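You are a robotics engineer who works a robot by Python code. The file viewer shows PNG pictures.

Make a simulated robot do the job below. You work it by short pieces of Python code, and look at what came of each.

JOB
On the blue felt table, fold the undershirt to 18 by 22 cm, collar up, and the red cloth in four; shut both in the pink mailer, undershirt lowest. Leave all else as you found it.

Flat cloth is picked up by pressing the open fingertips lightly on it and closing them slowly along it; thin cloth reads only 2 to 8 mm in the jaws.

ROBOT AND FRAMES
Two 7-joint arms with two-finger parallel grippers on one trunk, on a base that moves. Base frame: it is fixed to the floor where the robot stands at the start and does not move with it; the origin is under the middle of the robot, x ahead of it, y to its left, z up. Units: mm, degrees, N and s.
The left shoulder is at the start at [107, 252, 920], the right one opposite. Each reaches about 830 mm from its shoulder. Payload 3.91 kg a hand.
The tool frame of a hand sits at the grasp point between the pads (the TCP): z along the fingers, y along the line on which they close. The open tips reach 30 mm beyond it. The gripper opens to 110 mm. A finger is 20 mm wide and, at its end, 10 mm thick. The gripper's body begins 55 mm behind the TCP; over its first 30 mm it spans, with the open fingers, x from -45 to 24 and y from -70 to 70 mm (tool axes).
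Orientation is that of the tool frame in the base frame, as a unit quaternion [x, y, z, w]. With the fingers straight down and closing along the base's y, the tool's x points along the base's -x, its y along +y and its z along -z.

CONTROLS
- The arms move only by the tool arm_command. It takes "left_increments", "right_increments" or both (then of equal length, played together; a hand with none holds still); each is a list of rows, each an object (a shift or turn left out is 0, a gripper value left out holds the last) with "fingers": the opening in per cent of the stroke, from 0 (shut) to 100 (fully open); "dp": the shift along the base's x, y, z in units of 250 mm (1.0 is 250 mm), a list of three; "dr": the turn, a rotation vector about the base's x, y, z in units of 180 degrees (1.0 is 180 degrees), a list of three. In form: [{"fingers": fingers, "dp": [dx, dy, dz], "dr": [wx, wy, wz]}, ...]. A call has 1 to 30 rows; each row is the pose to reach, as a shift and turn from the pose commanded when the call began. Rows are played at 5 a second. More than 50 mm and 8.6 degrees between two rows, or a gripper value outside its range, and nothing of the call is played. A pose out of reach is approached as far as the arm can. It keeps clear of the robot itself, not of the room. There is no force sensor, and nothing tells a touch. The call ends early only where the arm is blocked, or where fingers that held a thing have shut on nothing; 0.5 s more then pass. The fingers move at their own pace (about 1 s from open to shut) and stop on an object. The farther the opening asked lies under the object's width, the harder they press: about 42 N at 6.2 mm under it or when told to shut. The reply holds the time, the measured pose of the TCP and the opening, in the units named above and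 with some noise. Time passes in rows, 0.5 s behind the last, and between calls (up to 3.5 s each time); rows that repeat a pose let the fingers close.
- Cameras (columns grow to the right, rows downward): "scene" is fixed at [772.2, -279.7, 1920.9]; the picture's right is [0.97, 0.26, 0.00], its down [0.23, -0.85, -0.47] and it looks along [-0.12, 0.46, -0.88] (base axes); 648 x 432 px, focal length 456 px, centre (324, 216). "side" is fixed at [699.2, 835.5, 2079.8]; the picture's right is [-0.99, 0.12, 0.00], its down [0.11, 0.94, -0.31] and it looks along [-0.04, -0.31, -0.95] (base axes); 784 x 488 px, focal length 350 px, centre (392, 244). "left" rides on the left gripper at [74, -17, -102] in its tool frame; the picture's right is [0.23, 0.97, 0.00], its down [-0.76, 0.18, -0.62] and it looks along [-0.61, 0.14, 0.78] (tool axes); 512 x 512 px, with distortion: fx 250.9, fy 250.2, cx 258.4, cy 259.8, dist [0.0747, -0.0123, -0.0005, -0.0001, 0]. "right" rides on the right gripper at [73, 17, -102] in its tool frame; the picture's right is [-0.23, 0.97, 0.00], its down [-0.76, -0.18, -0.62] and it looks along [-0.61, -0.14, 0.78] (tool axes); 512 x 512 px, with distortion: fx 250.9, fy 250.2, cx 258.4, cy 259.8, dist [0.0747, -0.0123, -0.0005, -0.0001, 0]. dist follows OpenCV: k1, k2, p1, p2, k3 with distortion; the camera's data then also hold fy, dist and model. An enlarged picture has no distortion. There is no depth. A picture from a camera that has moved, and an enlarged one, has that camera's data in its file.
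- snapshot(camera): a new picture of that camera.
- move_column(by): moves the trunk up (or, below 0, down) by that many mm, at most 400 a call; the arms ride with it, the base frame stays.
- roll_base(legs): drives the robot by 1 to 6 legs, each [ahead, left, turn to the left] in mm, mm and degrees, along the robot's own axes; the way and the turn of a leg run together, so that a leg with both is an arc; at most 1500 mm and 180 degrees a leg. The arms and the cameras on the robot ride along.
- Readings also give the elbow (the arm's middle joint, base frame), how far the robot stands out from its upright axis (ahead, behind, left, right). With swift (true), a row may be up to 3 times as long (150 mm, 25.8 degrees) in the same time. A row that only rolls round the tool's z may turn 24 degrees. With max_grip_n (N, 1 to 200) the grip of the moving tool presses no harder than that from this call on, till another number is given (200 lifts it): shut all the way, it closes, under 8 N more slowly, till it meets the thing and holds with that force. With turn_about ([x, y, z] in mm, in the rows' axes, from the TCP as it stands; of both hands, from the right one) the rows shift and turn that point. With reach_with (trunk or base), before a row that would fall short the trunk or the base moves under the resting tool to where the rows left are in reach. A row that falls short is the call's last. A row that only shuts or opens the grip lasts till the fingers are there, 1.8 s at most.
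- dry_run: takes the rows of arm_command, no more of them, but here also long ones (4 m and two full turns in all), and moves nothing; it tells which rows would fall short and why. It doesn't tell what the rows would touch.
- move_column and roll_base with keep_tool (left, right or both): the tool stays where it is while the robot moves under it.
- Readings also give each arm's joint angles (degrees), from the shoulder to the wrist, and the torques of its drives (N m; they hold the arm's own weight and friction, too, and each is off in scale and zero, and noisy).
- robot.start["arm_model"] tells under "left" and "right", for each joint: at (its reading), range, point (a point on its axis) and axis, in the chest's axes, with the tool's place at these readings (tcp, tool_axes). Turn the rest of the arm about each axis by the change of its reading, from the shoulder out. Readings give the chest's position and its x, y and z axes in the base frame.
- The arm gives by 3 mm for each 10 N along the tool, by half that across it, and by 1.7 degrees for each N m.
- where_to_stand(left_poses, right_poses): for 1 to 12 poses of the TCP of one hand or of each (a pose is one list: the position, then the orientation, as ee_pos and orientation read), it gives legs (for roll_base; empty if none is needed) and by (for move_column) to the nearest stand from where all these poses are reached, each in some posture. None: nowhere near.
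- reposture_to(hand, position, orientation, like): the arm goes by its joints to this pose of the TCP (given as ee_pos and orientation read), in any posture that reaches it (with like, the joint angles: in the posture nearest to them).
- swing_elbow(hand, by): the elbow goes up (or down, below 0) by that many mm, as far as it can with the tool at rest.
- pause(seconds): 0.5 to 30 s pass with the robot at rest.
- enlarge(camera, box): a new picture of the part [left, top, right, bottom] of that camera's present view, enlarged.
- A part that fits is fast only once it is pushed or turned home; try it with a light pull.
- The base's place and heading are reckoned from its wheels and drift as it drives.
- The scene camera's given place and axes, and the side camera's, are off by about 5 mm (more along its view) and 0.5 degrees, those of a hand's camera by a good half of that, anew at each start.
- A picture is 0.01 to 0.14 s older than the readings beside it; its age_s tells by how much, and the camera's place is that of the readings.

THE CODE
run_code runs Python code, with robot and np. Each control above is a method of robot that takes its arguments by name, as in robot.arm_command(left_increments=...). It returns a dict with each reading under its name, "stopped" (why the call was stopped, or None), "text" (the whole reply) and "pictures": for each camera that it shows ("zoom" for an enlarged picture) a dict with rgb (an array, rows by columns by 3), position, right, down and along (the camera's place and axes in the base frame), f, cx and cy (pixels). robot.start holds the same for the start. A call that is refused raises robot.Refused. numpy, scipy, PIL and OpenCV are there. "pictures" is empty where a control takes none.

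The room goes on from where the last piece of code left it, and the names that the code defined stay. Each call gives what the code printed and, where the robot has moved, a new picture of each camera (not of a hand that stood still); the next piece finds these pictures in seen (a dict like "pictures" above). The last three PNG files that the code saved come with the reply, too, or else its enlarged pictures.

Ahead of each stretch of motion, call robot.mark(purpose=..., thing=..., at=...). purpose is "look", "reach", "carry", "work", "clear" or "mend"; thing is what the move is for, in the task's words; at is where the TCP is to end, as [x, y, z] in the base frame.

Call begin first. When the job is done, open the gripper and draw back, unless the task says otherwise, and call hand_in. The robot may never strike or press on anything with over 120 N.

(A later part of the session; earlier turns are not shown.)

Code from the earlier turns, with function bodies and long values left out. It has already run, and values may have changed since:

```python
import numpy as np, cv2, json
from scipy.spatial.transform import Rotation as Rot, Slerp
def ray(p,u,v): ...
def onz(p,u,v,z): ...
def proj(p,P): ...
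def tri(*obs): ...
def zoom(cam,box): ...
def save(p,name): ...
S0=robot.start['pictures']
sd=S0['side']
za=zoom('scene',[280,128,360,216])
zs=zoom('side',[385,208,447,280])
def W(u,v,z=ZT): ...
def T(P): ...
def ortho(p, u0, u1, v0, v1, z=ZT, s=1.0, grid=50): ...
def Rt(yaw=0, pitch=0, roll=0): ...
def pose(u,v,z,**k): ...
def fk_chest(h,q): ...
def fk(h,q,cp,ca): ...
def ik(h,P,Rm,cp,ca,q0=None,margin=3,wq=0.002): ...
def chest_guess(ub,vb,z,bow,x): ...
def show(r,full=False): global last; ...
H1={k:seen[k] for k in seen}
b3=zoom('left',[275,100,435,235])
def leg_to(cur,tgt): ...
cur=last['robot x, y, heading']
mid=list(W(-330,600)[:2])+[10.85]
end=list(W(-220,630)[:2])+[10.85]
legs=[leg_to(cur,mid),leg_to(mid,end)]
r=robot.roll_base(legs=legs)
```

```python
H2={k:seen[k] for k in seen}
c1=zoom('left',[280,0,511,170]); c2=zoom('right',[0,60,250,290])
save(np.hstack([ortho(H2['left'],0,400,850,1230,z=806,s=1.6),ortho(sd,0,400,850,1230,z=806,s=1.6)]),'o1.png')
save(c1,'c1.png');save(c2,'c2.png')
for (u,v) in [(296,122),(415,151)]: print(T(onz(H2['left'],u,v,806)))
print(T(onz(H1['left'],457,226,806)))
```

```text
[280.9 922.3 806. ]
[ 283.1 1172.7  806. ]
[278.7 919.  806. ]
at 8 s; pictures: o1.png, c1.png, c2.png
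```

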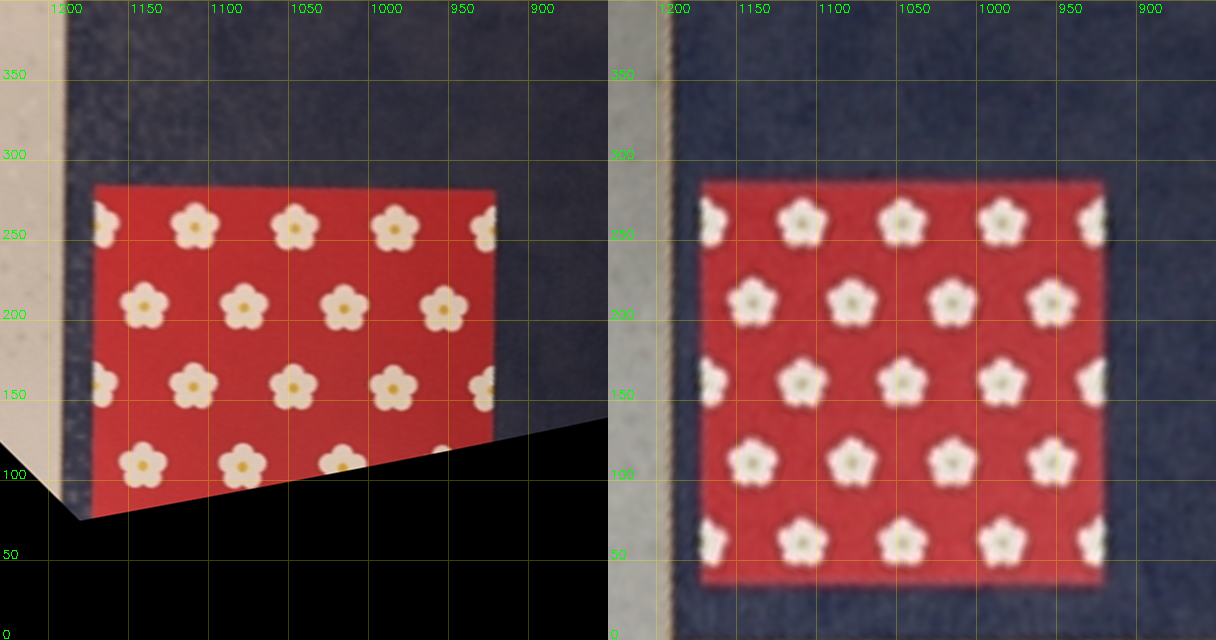

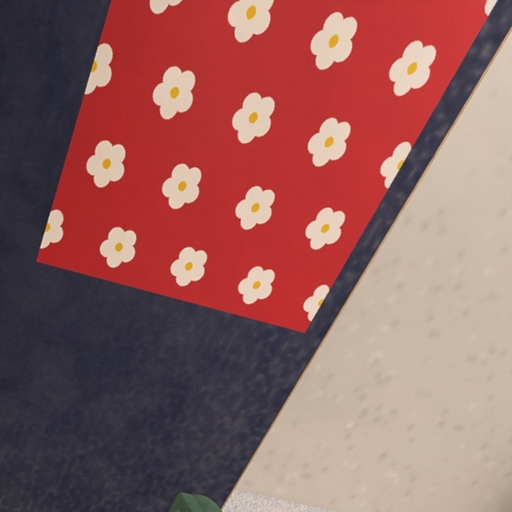

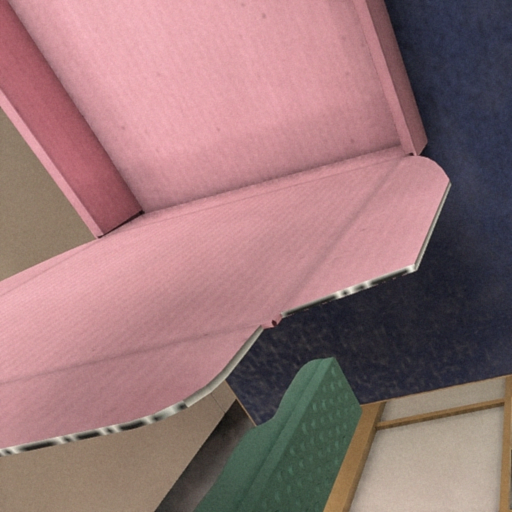

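```python
CMD={}
def sync(r=None,hands=('left','right')):
    r=r or last
    for h in hands:
        g=CMD[h]['g'] if h in CMD else r[h+'_finger_gap']
        CMD[h]=dict(p=np.array(r[h+'_ee_pos'],float),R=Rot.from_quat(r[h+'_orientation']),g=g)
sync()
OFF={'left':np.zeros(3),'right':np.zeros(3)}
def wp(u,v,z,g=None,R=None,step=None,n=None,**k):
    return dict(p=W(u,v,z),R=(R if R is not None else (Rt(**k) if k else None)),g=g,step=step,n=n)
def plan(L=None,R=None,step=42,astep=7.5,ease=True):
    hs={h:w for h,w in(('left',L),('right',R)) if w}
    K=max(len(w) for w in hs.values()); P={}
    for h,w in hs.items():
        seq=[dict(CMD[h])]
        for i in range(K):
            x=w[i] if i<len(w) and w[i] is not None else {}
            seq.append(dict(p=x['p'] if x.get('p') is not None else seq[-1]['p'],R=x['R'] if x.get('R') is not None else seq[-1]['R'],g=x['g'] if x.get('g') is not None else seq[-1]['g'],step=x.get('step'),n=x.get('n')))
        P[h]=seq
    dur=[]
    for i in range(K):
        d=1e-3
        for h in hs:
            a,b=P[h][i],P[h][i+1]
            d=max(d,np.linalg.norm(b['p']-a['p'])/(b.get('step') or step),np.degrees((b['R']*a['R'].inv()).magnitude())/astep,b.get('n') or 0)
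        dur.append(d)
    cum=np.concatenate([[0],np.cumsum(dur)]); S=cum[-1]
    if ease and S>2:
        n=int(np.ceil(S+1.0)); w=np.ones(n); w[0]=.55; w[-1]=.45
    else:
        n=max(1,int(np.ceil(S-1e-6))); w=np.ones(n)
    ss=np.cumsum(w)/w.sum()*S
    out={h:[] for h in hs}
    for s in ss:
        i=min(K-1,int(np.searchsorted(cum,s-1e-9,side='right')-1)); f=min(1,(s-cum[i])/dur[i])
        for h in hs:
            a,b=P[h][i],P[h][i+1]
            out[h].append(dict(p=a['p']+(b['p']-a['p'])*f,R=Rot.from_rotvec((b['R']*a['R'].inv()).as_rotvec()*f)*a['R'],g=a['g']+(b['g']-a['g'])*f))
    return out
def rows_of(h,poses,base=None):
    c=base or CMD[h]
    return [dict(fingers=float(np.clip(x['g']/1.1,0,100)),dp=[float(a) for a in (x['p']-c['p'])/250],dr=[float(a) for a in (x['R']*c['R'].inv()).as_rotvec()/np.pi]) for x in poses]
def dry(pl):
    n=len(next(iter(pl.values()))); idx=np.unique(np.linspace(0,n-1,min(n,30)).round().astype(int))
    r=robot.dry_run(**{h+'_increments':rows_of(h,[pl[h][i] for i in idx]) for h in pl})
    print('dry',n,'rows:',r['text'][:900]); return r
def play(pl,quiet=False,**kw):
    n=len(next(iter(pl.values()))); k=int(np.ceil(n/30)); m=int(np.ceil(n/k))
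    for i in range(0,n,m):
        r=robot.arm_command(**{h+'_increments':rows_of(h,pl[h][i:i+m]) for h in pl},**kw)
        for h in pl: CMD[h]=dict(pl[h][min(n,i+m)-1])
        if r.get('stopped'): 
            print('STOPPED',r['stopped']); print(r['text']); break
    global last
    last=r
    for h in pl:
        e=T(r[h+'_ee_pos'])-T(CMD[h]['p']); ea=np.degrees((Rot.from_quat(r[h+'_orientation'])*CMD[h]['R'].inv()).magnitude())
        if not quiet: print(h,'at',T(r[h+'_ee_pos']),'err',e.round(1),round(ea,1),'gap',r[h+'_finger_gap'],'q',np.round(r[h+'_joint angles']).astype(int).tolist(),'tq',r[h+'_joint torques'][:4])
    if not quiet: print('  t',r['clock'],'chest',T(r['chest position']))
    return r
def go(L=None,R=None,step=42,astep=7.5,ease=True,**kw):
    return play(plan(L,R,step,astep,ease),**kw)
print('R sleeve',tri((za,445,322),(zs,240,170)),tri((za,352,322),(zs,308,141),(b3,115,296)))
pl=plan(L=[wp(150,770,1080,g=70,yaw=0),wp(112,738,930,g=58)],R=[wp(270,500,1150,g=80,yaw=0),wp(213,565,940,g=62)])
dry(pl)
```

```text
R sleeve (array([648.3, 380.3, 816.5]), [9.4, 9.4]) (array([600.2, 365.3, 810.6]), [6.7, 2.3, 4.8])
dry 12 rows: every row is in reach
at 8 s; pictures: scene, side
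```

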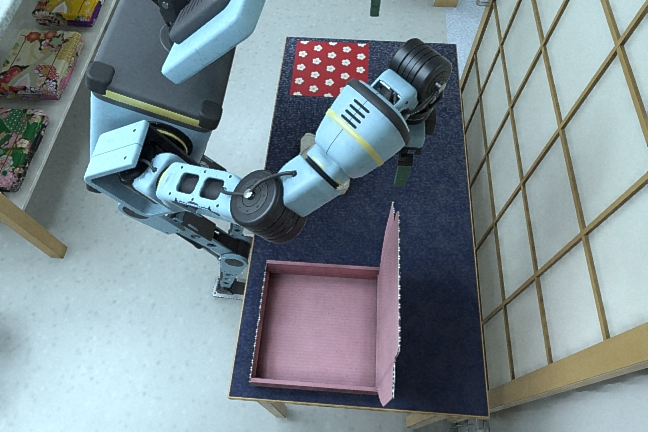

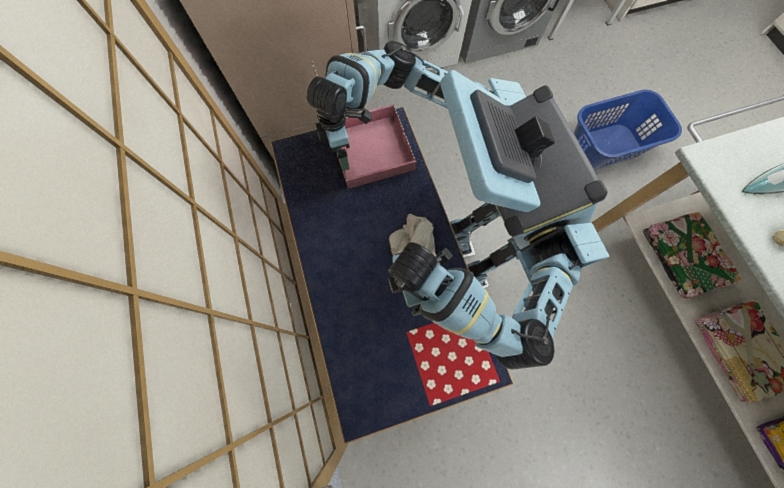

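```python
robot.mark(purpose='reach',thing='undershirt',at=list(W(112,738,835)))
r=play(pl)
```

```text
left at [112.7 738.4 929.6] err [ 0.7  0.4 -0.4] 0.2 gap 58.0 q [126, 33, -106, 134, 89, -76, 100] tq [15.41, 1.47, 3.9, -0.23]
right at [213.9 564.9 939.7] err [ 0.9 -0.1 -0.3] 0.2 gap 63.0 q [126, 24, -104, 110, 95, -77, 84] tq [16.59, -0.07, 8.15, -1.53]
  t 11.0 chest [-173.9  628.4 1156.4]
at 11 s; pictures: scene, right, left, side
```

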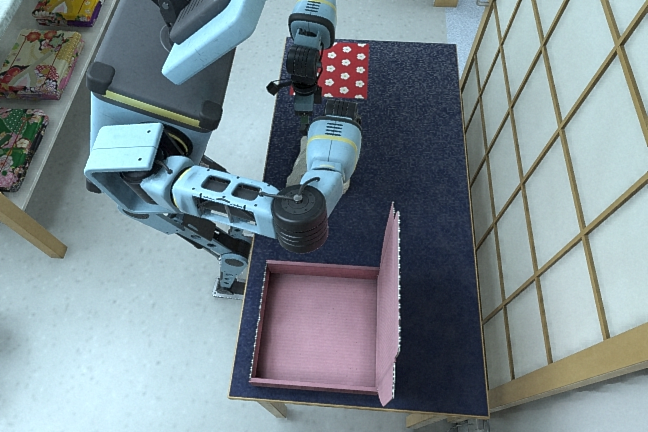

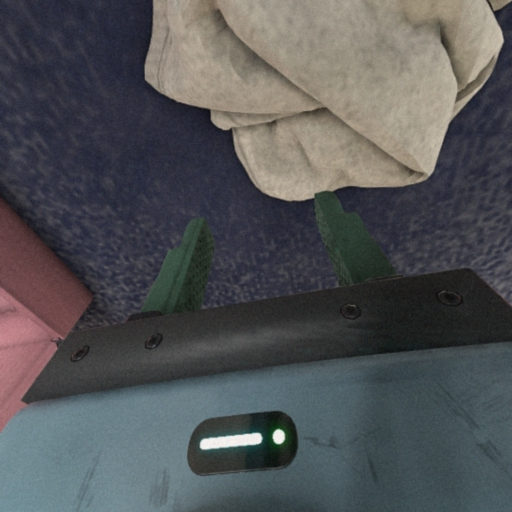

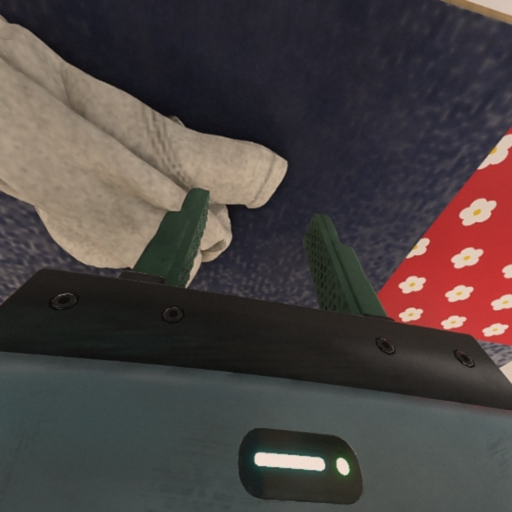

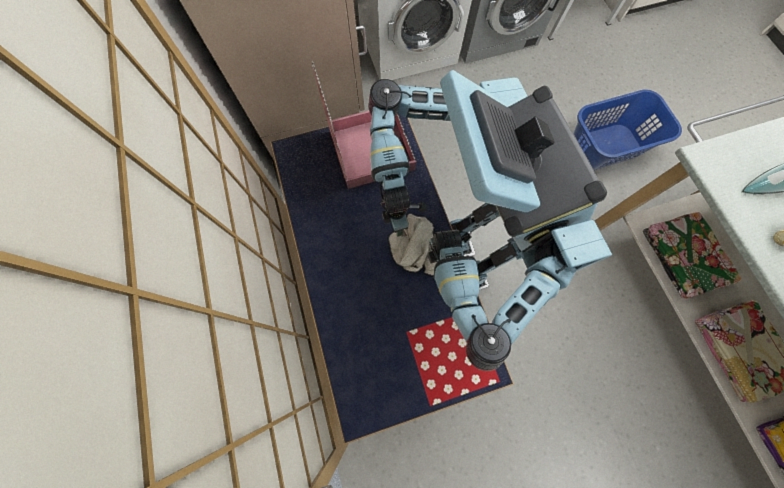

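```python
H3={k:seen[k] for k in seen}
print(T(last['left_elbow']),T(last['right_elbow']))
d1=zoom('right',[140,0,400,230]); d2=zoom('left',[80,60,330,280])
save(np.hstack([ortho(d2,40,260,620,800,z=815,s=3,grid=20),ortho(d1,100,320,470,690,z=815,s=3,grid=20)]),'o1.png')
save(d1,'c1.png');save(d2,'c2.png')
```

```text
[ 136.7 1037.8 1192.1] [ 155.1  268.5 1193.9]
at 11 s; pictures: o1.png, c1.png, c2.png
```

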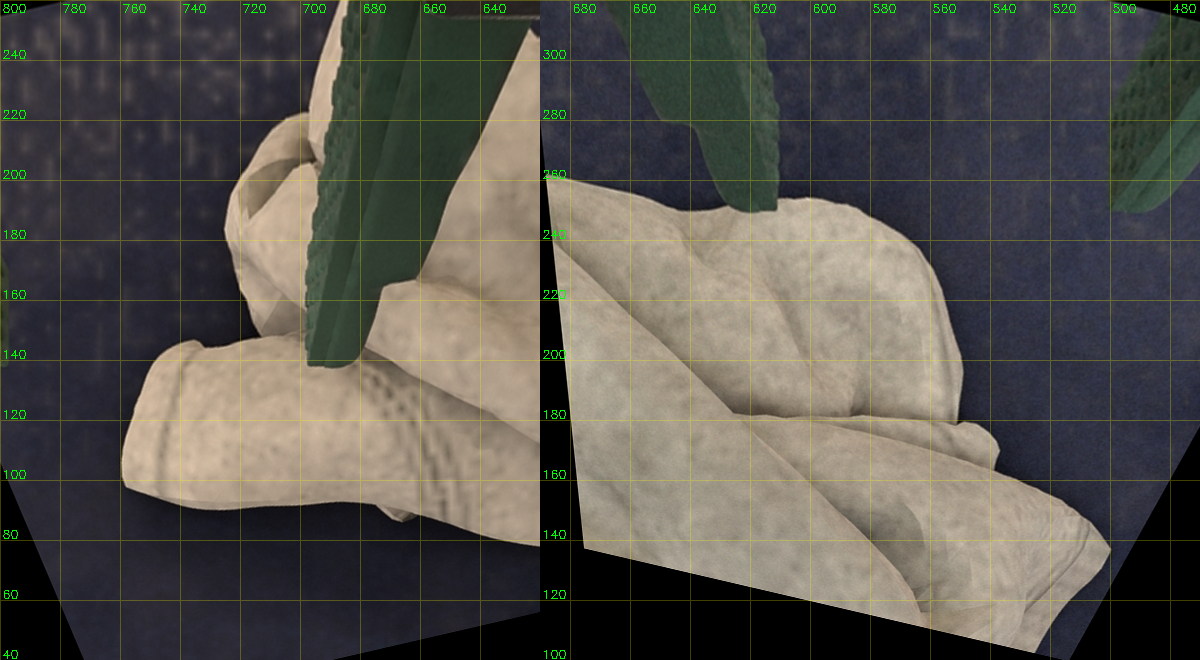

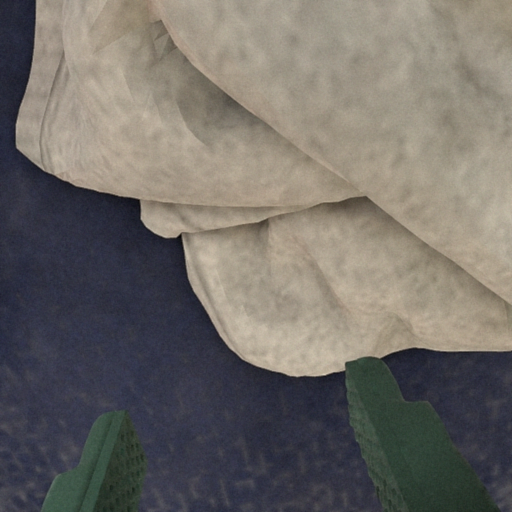

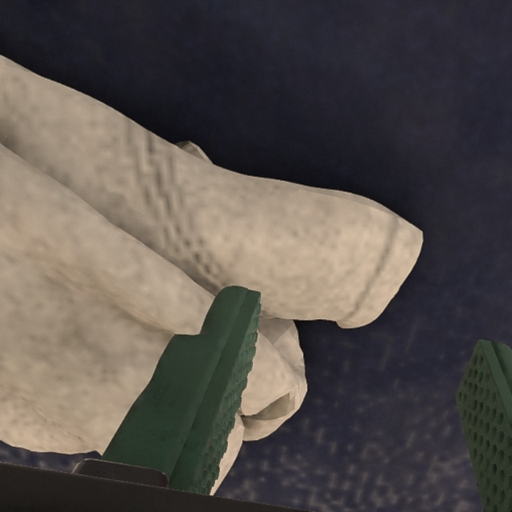

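```python
e1=zoom('right',[200,100,300,205]); e2=zoom('right',[135,10,225,110]); e3=zoom('left',[220,130,300,215])
def enh(p,box=None,s=1):
    im=p['rgb'] if isinstance(p,dict) else p
    if box: im=im[box[1]:box[3],box[0]:box[2]]
    g=cv2.cvtColor(np.ascontiguousarray(im),cv2.COLOR_RGB2GRAY)
    g=cv2.createCLAHE(3.0,(4,4)).apply(g)
    return cv2.resize(g,None,fx=s,fy=s,interpolation=cv2.INTER_CUBIC)
save(np.hstack([enh(e1),enh(e2),enh(e3)]),'o1.png')
save(enh(za,[140,200,500,420],4),'o2.png')
save(enh(zs,[190,20,570,470],2.4),'o3.png')
```

```text
at 11 s; pictures: o1.png, o2.png, o3.png
```

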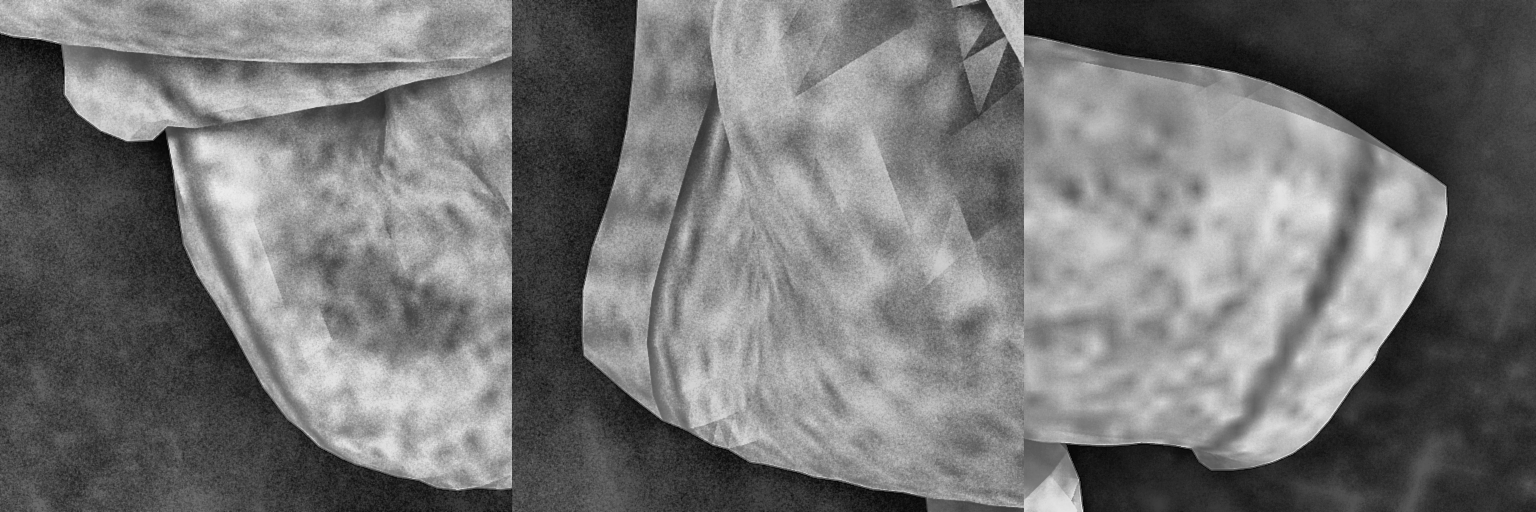

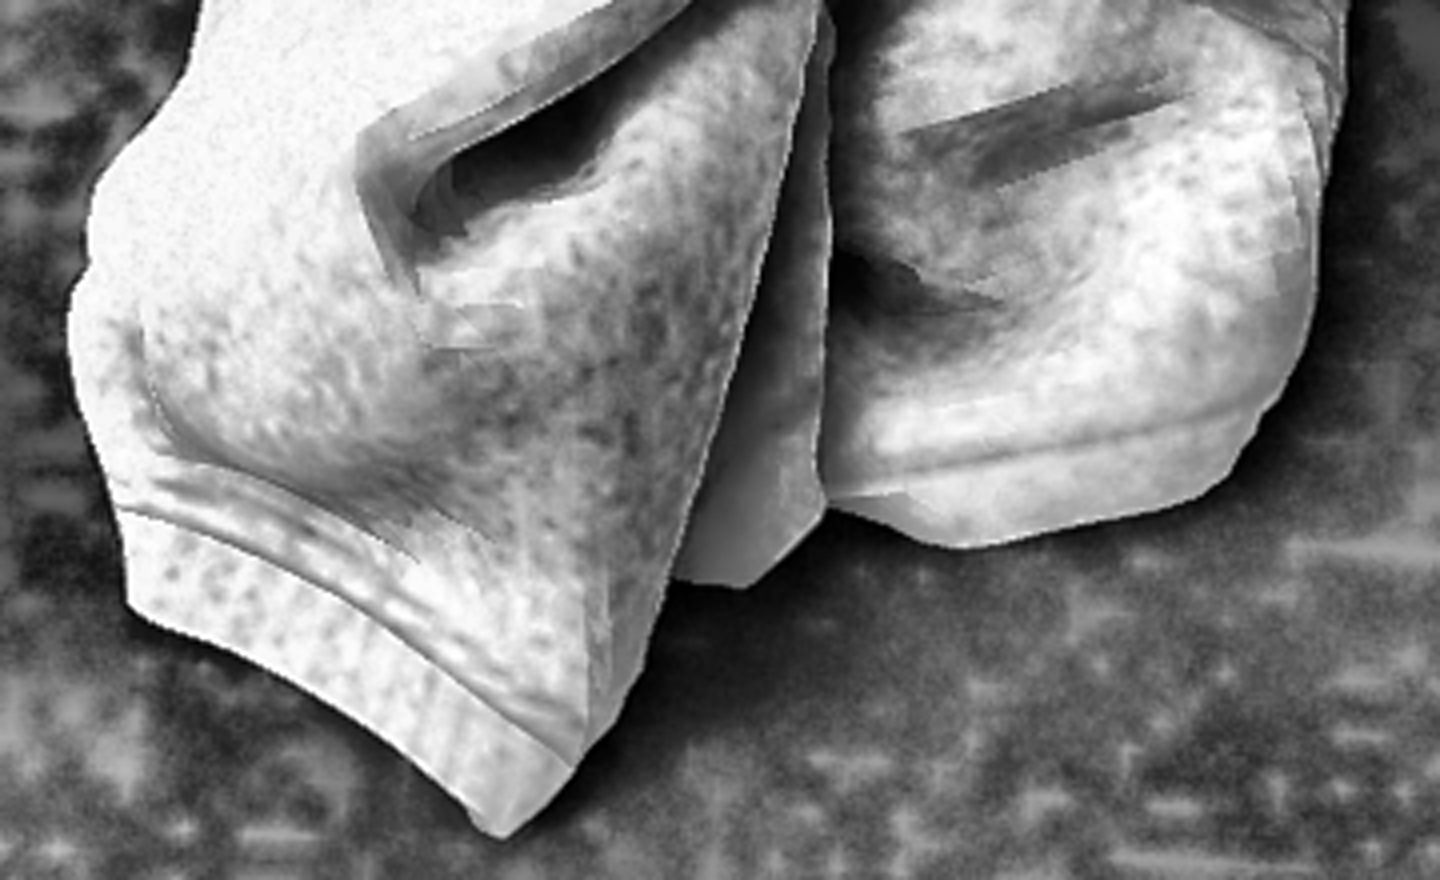

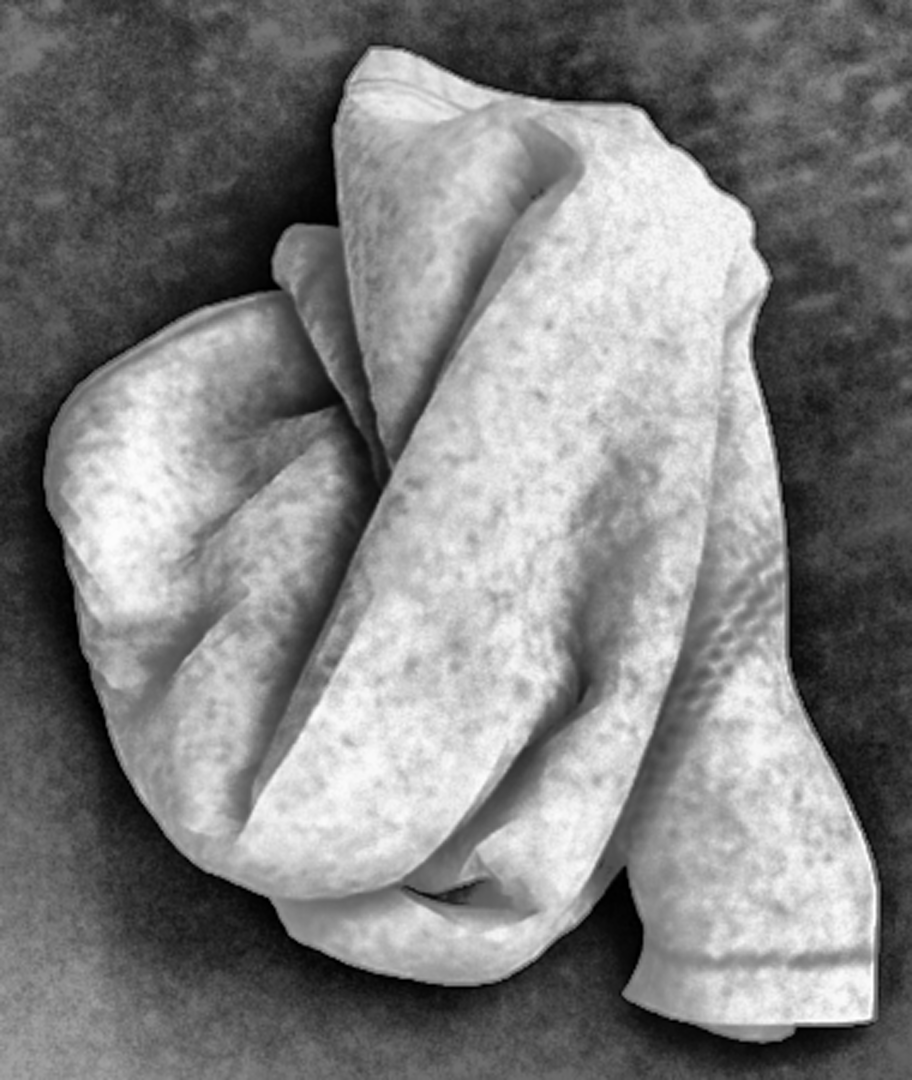

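```python
r=go(L=[wp(110,738,890,g=58),wp(110,738,846),wp(110,738,834,step=7)],R=[wp(140,514,895,g=46),wp(136,510.5,846),wp(136,510.5,834,step=7)],step=30)
```

```text
left at [111.1 737.9 836. ] err [ 1.1 -0.1  2. ] 0.6 gap 58.0 q [115, 31, -115, 130, 72, -71, 102] tq [12.84, 1.45, 1.29, 1.04]
right at [136.2 510.9 835.5] err [0.2 0.4 1.5] 0.4 gap 45.8 q [116, 32, -114, 126, 75, -70, 96] tq [12.41, -0.34, 5.73, 0.36]
  t 13.0 chest [-174.9  628.5 1157.4]
at 13 s; pictures: scene, right, left, side
```

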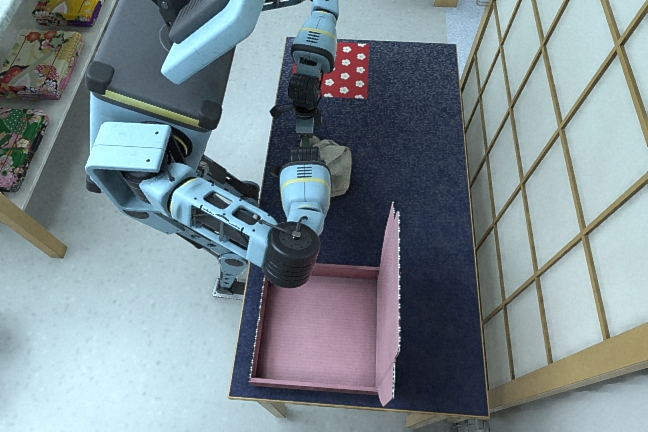

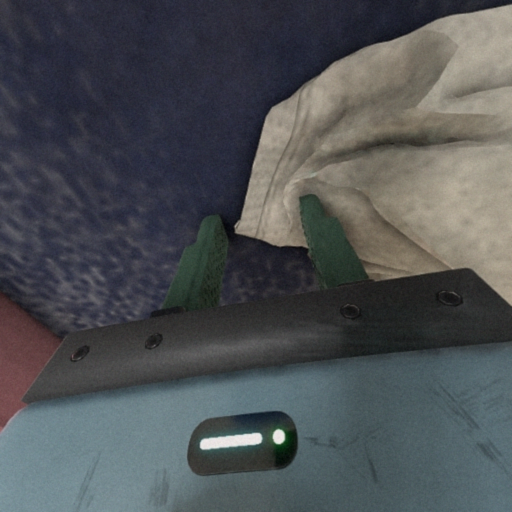

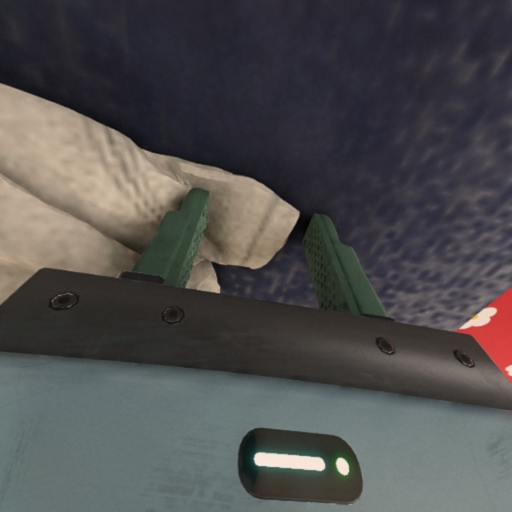

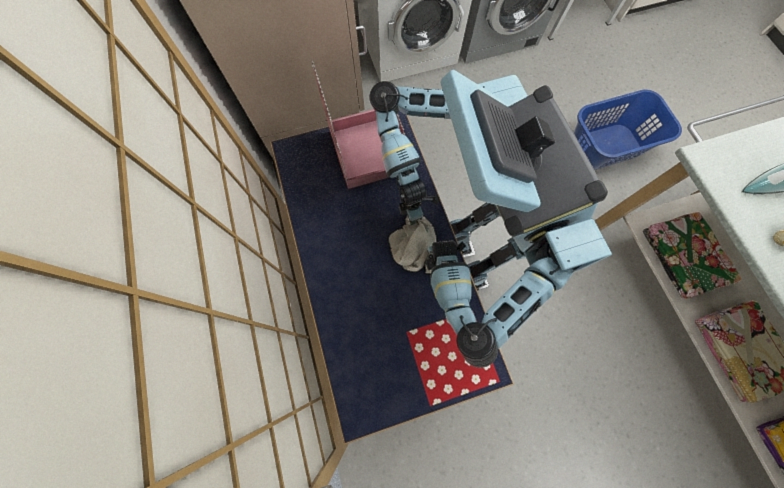

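```python
def grip(hands,g=0,n=7,hold=1,**kw):
    pl={}
    for h in hands:
        c=CMD[h]; gs=np.linspace(c['g'],g,n+1)[1:].tolist()+[g]*hold
        pl[h]=[dict(p=c['p'].copy(),R=c['R'],g=x) for x in gs]
    return play(pl,**kw)
robot.mark(purpose='work',thing='undershirt',at=list(W(110,738,834)))
r=grip(['left','right'])
```

```text
left at [110.5 736.9 836.3] err [ 0.5 -1.1  2.3] 0.6 gap 8.4 q [115, 31, -115, 130, 72, -71, 103] tq [13.51, 2.41, 1.53, 0.57]
right at [136.1 511.3 835.7] err [0.1 0.8 1.7] 0.6 gap 6.3 q [116, 32, -114, 126, 75, -70, 96] tq [12.68, -0.25, 4.98, -0.04]
  t 21.2 chest [-174.9  628.2 1157.2]
at 21 s; pictures: scene, right, left, side
```

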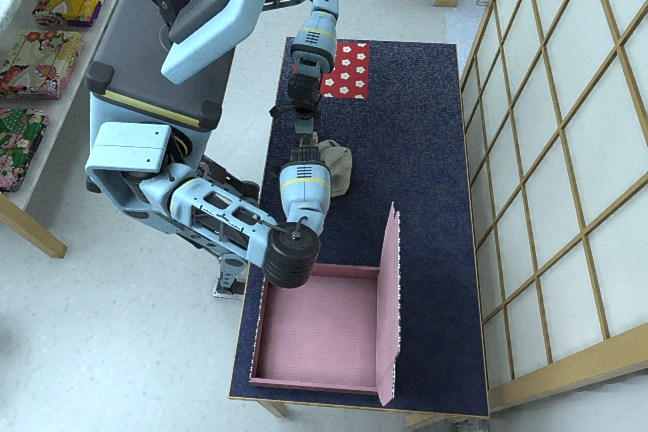

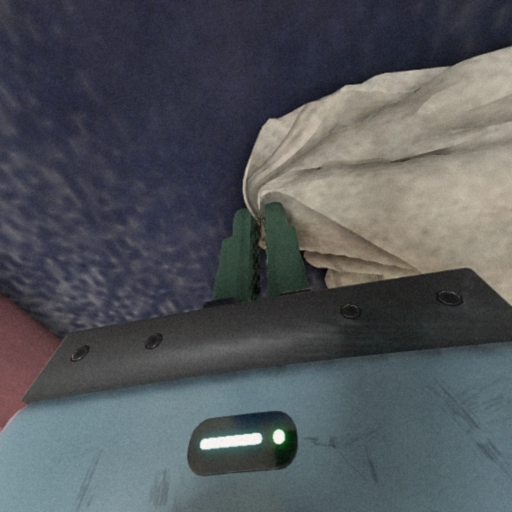

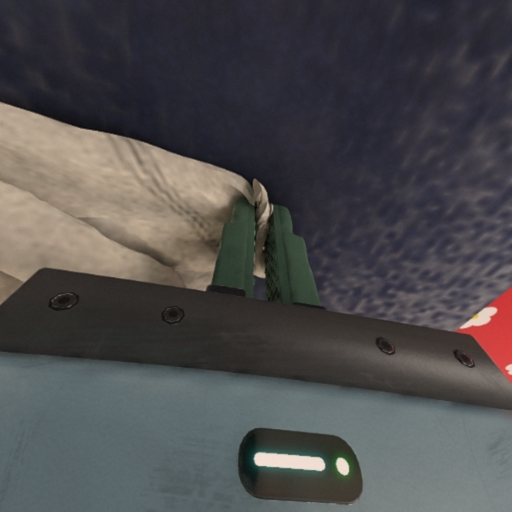

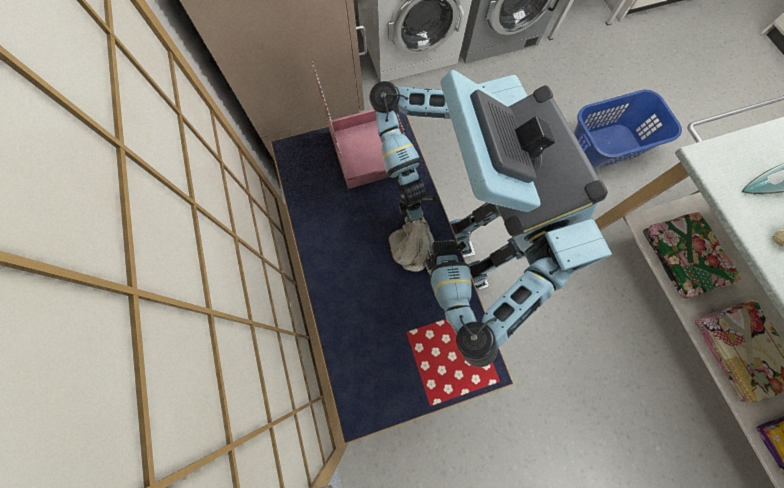

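```python
pl=plan(L=[wp(125,738,930),wp(230,750,1200)],R=[wp(140,516,930),wp(230,526,1200)],step=32)
d=dry(pl)
if 'every row' in d['text']:
    robot.mark(purpose='work',thing='undershirt',at=list(W(230,750,1200)))
    r=play(pl)
```

```text
dry 14 rows: every row is in reach
left at [ 230.8  750.  1200. ] err [0.8 0.  0. ] 0.5 gap 4.2 q [147, 30, -89, 96, 119, -104, 70] tq [17.44, 1.1, 4.54, -3.72]
right at [ 230.7  525.9 1199.5] err [ 0.7 -0.1 -0.5] 0.2 gap 3.6 q [147, 26, -89, 94, 120, -102, 70] tq [15.78, -0.89, 7.36, -4.11]
  t 28.2 chest [-174.   628.3 1156.4]
at 28 s; pictures: scene, right, left, side
```

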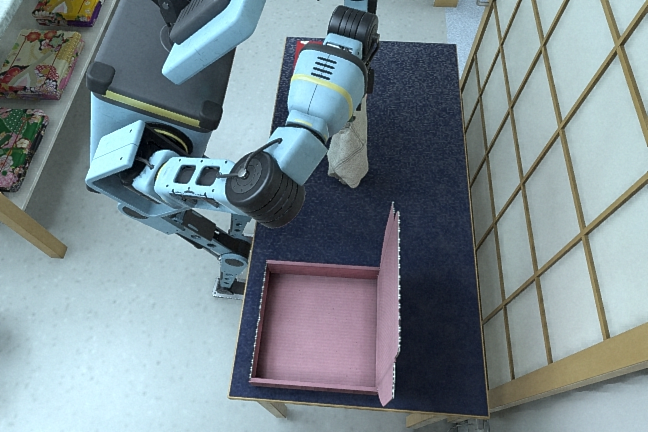

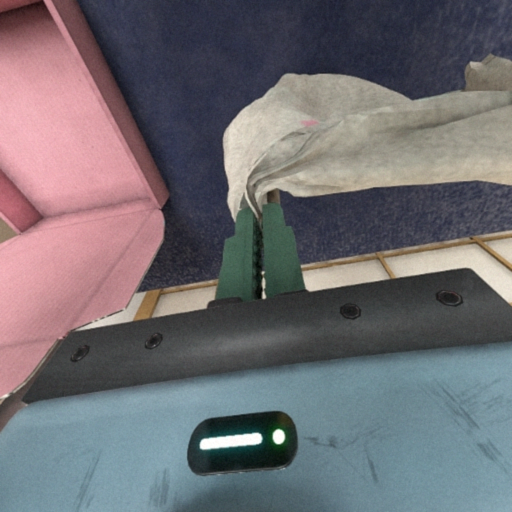

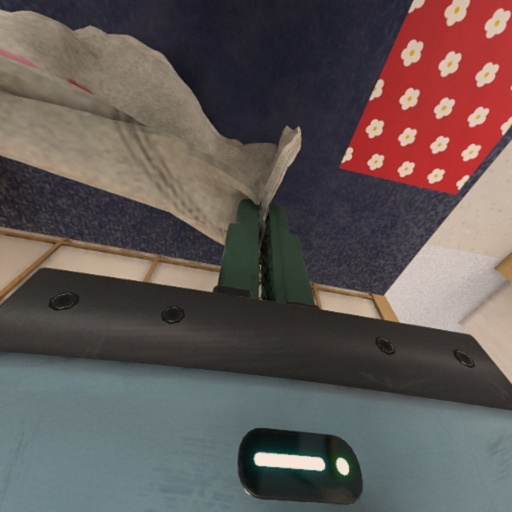

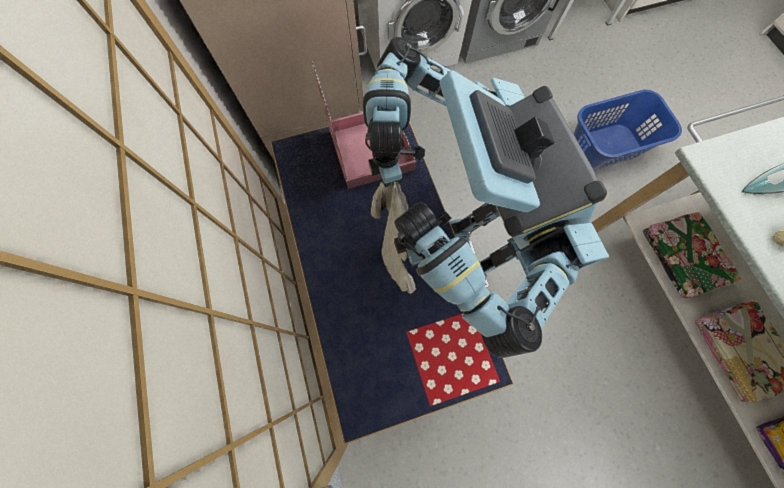

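```python
H4={k:seen[k] for k in seen}
f1=zoom('right',[200,20,511,250]); f2=zoom('left',[0,0,320,260]); f3=zoom('side',[350,165,440,305]); f4=zoom('scene',[300,90,400,200])
save(np.hstack([f1['rgb'],f2['rgb']]),'c1.png'); save(f3,'c2.png'); save(f4,'c3.png')
```

```text
at 30 s; pictures: c1.png, c2.png, c3.png
```

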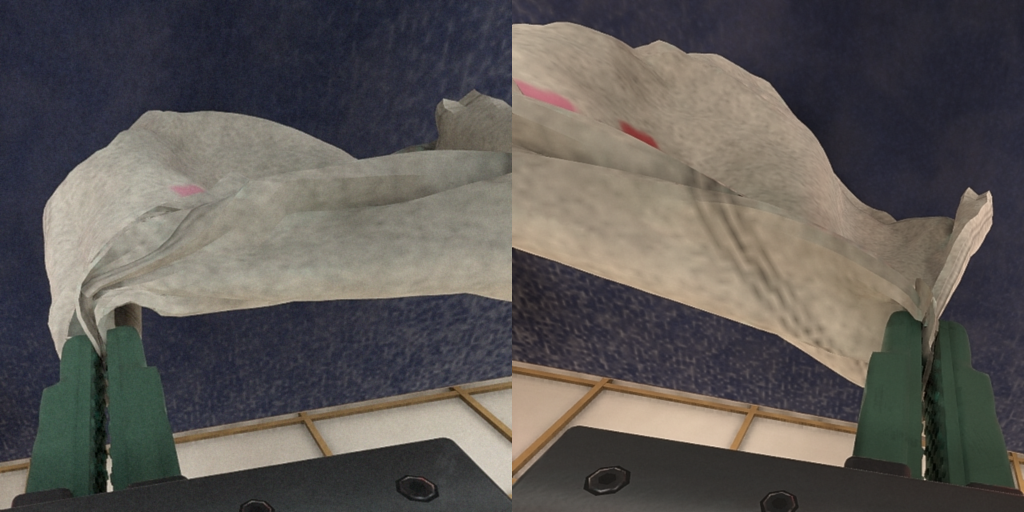

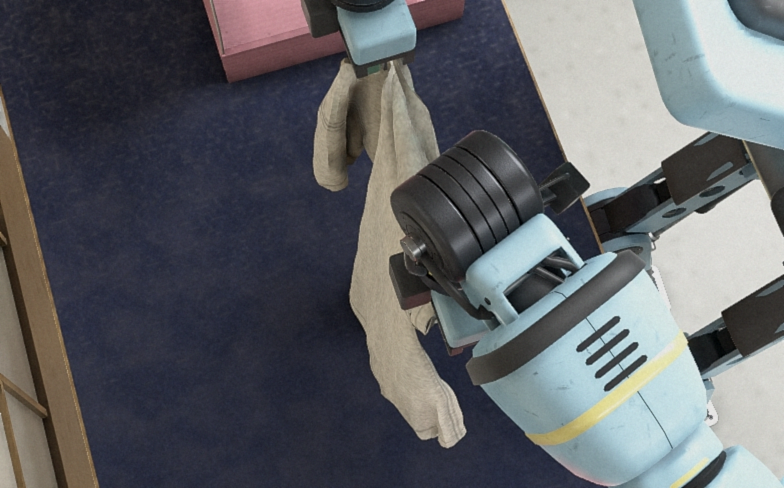

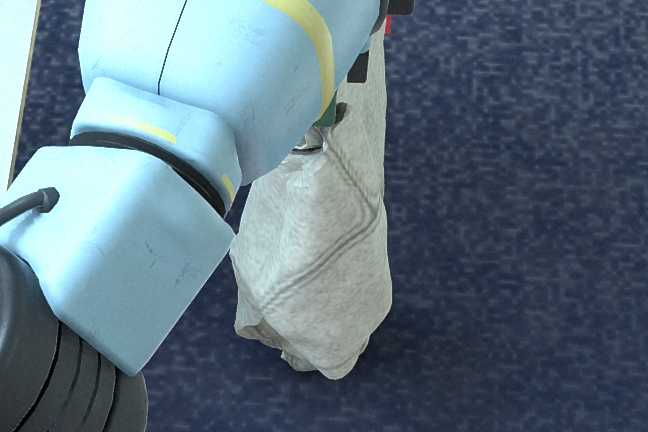

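```python
def triT(*o):
    X,e=tri(*o); return T(X),e
print('left hem corner',triT((f3,450,445),(f2,465,192),(f1,472,93)))
print('hem near',triT((f3,425,330),(f1,152,112)),triT((f2,145,42),(f1,152,112)),triT((f2,20,25),(f1,152,112)),triT((f4,240,335),(f1,152,112)),triT((f4,240,335),(f2,145,42)))
print('r sleeve',triT((f3,332,190),(f4,335,378)))
print('print',triT((f1,187,190),(f2,33,96)))
```

```text
left hem corner (array([226.2, 804.3, 894.5]), [7.4, 10.5, 6.1])
hem near (array([194.9, 607.3, 599.5]), [11.8, 11.8]) (array([176.7, 571.2, 961.6]), [3.4, 3.4]) (array([ 174.2,  563.3, 1054.6]), [0.6, 0.6]) (array([187.6, 579.4, 864.6]), [0.8, 0.8]) (array([183. , 548.2, 911.3]), [7.1, 7.1])
r sleeve (array([260.8, 520.6, 907.7]), [5.5, 5.5])
print (array([ 201.4,  573.2, 1073.5]), [4.1, 4.1])
at 30 s; pictures: none, as the robot has not moved
```

```python
path=[(425,1165),(400,1120),(250,965),(130,860),(85,846)]
pl=plan(L=[wp(u,775,z) for u,z in path],R=[wp(u,551,z) for u,z in path],step=30)
d=dry(pl)
if 'every row' in d['text']:
    robot.mark(purpose='work',thing='undershirt',at=list(W(85,775,846)))
    r=play(pl)
```

```text
dry 24 rows: every row is in reach
left at [ 85.5 775.3 846. ] err [0.5 0.3 0. ] 0.2 gap 4.2 q [113, 39, -114, 138, 70, -75, 102] tq [13.87, 2.3, 3.07, 1.69]
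right at [ 85.4 551.1 845.7] err [ 0.4  0.1 -0.3] 0.3 gap 3.6 q [116, 23, -114, 131, 74, -72, 110] tq [13.24, -0.84, 6.3, 1.09]
  t 35.7 chest [-174.7  628.5 1158.4]
at 36 s; pictures: scene, right, left, side
```

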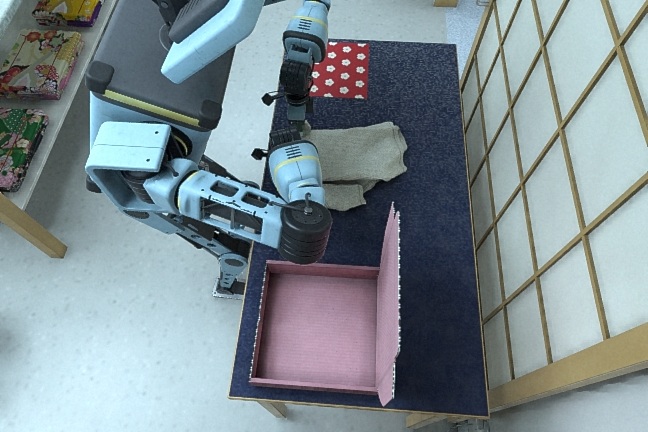

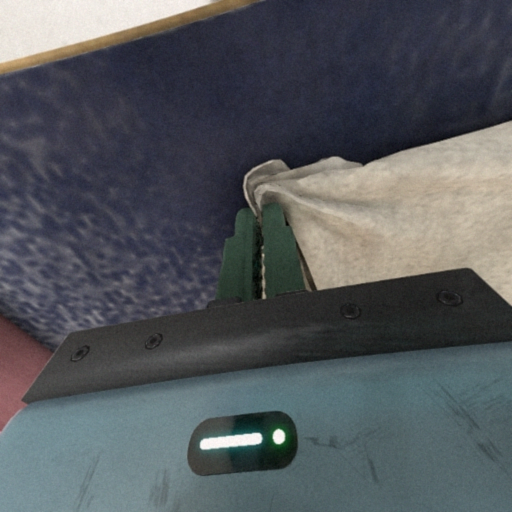

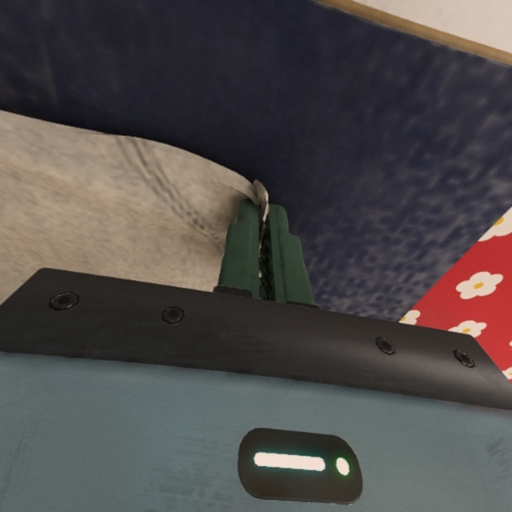

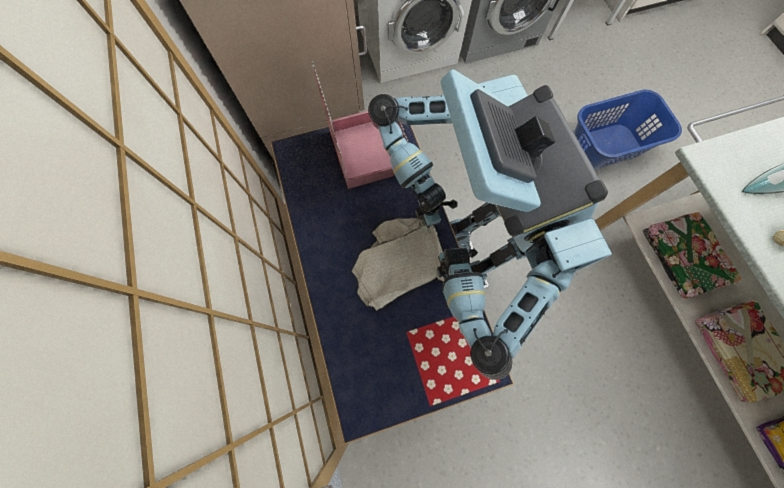

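```python
def boxof(cam,u0,u1,v0,v1,z=810):
    p=S0[cam]; q=proj(p,[W(u,v,z) for u in(u0,u1) for v in(v0,v1)]); h,w=p['rgb'].shape[:2]
    return [max(0,q[:,0].min()),max(0,q[:,1].min()),min(w-1,q[:,0].max()),min(h-1,q[:,1].max())]
def look(u0=0,u1=480,v0=400,v1=900,z=810,s=1.6,grid=50,name='o1.png',cams=('scene','side')):
    global ZS
    ZS={c:zoom(c,boxof(c,u0,u1,v0,v1,z)) for c in cams}
    save(np.hstack([ortho(ZS[c],u0,u1,v0,v1,z=z,s=s,grid=grid) for c in cams]),name)
look()
save(ZS['scene'],'c1.png'); save(ZS['side'],'c2.png')
```

```text
at 36 s; pictures: o1.png, c1.png, c2.png
```

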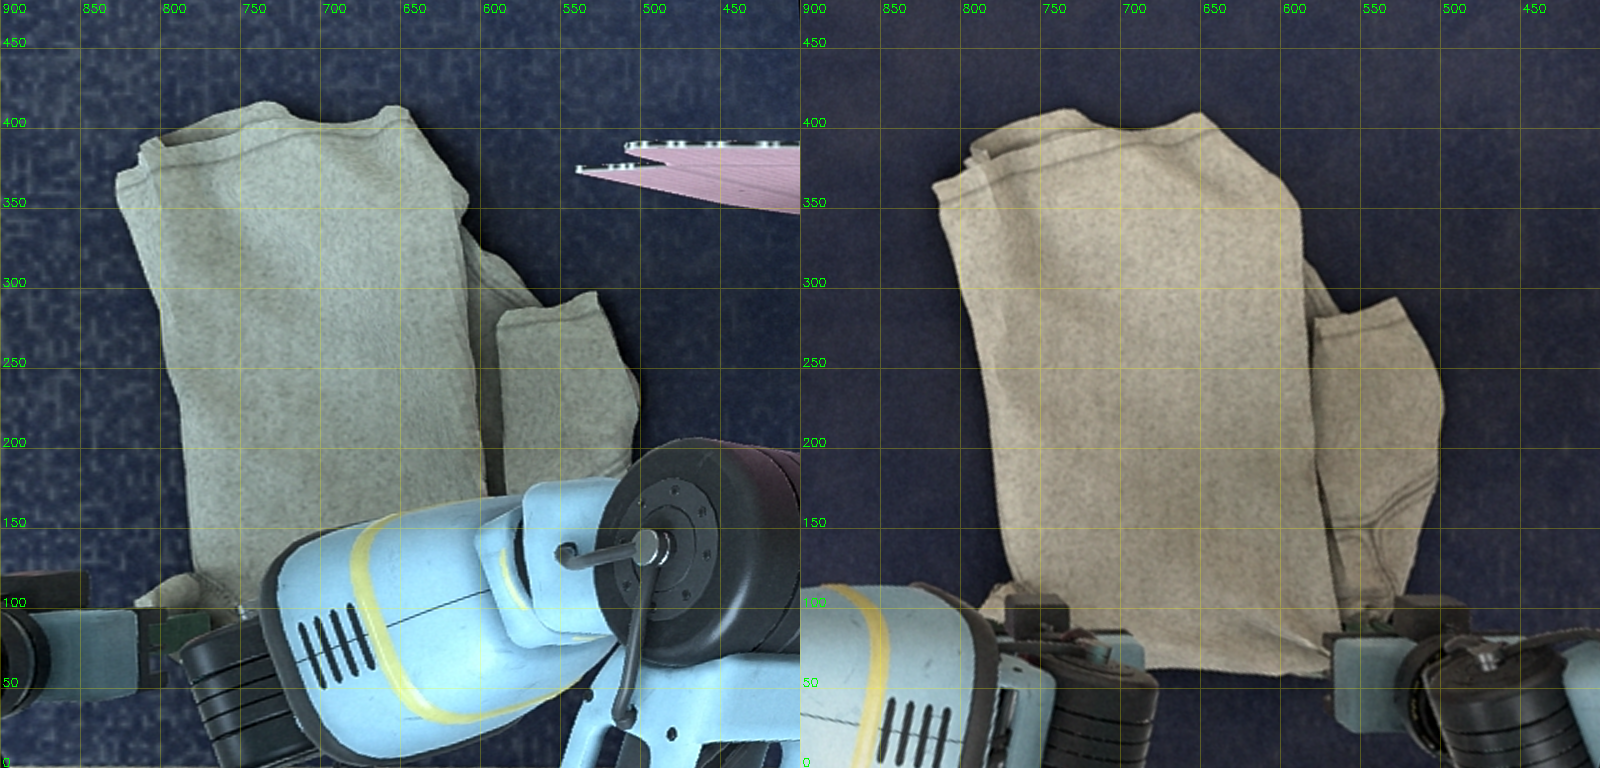

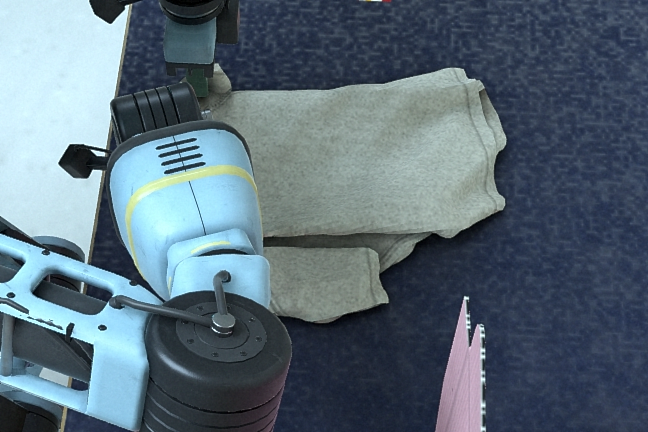

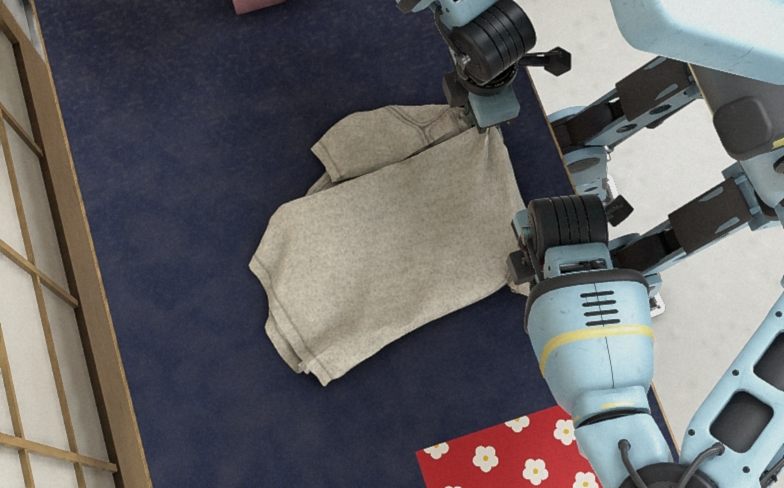

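```python
robot.mark(purpose='reach',thing='undershirt',at=list(W(150,543,834)))
r=go(L=[wp(85,775,850,g=24,n=3),wp(85,770,885,g=36),wp(80,735,935,g=46)],R=[wp(85,551,850,g=24,n=3),wp(90,549,885,g=36),wp(150,540,935,g=46)],step=28)
look(0,330,450,850,s=2,grid=50)
```

```text
left at [ 81.2 735.1 934.8] err [ 1.2  0.1 -0.2] 0.3 gap 44.1 q [123, 33, -102, 140, 88, -80, 107] tq [14.25, 1.98, 3.37, -0.33]
right at [151.2 539.9 935.2] err [ 1.2 -0.1  0.2] 0.3 gap 44.3 q [126, 29, -105, 125, 92, -77, 94] tq [15.21, -0.98, 7.49, -1.2]
  t 38.1 chest [-174.2  628.5 1156.8]
at 38 s; pictures: scene, right, left, side, o1.png
```

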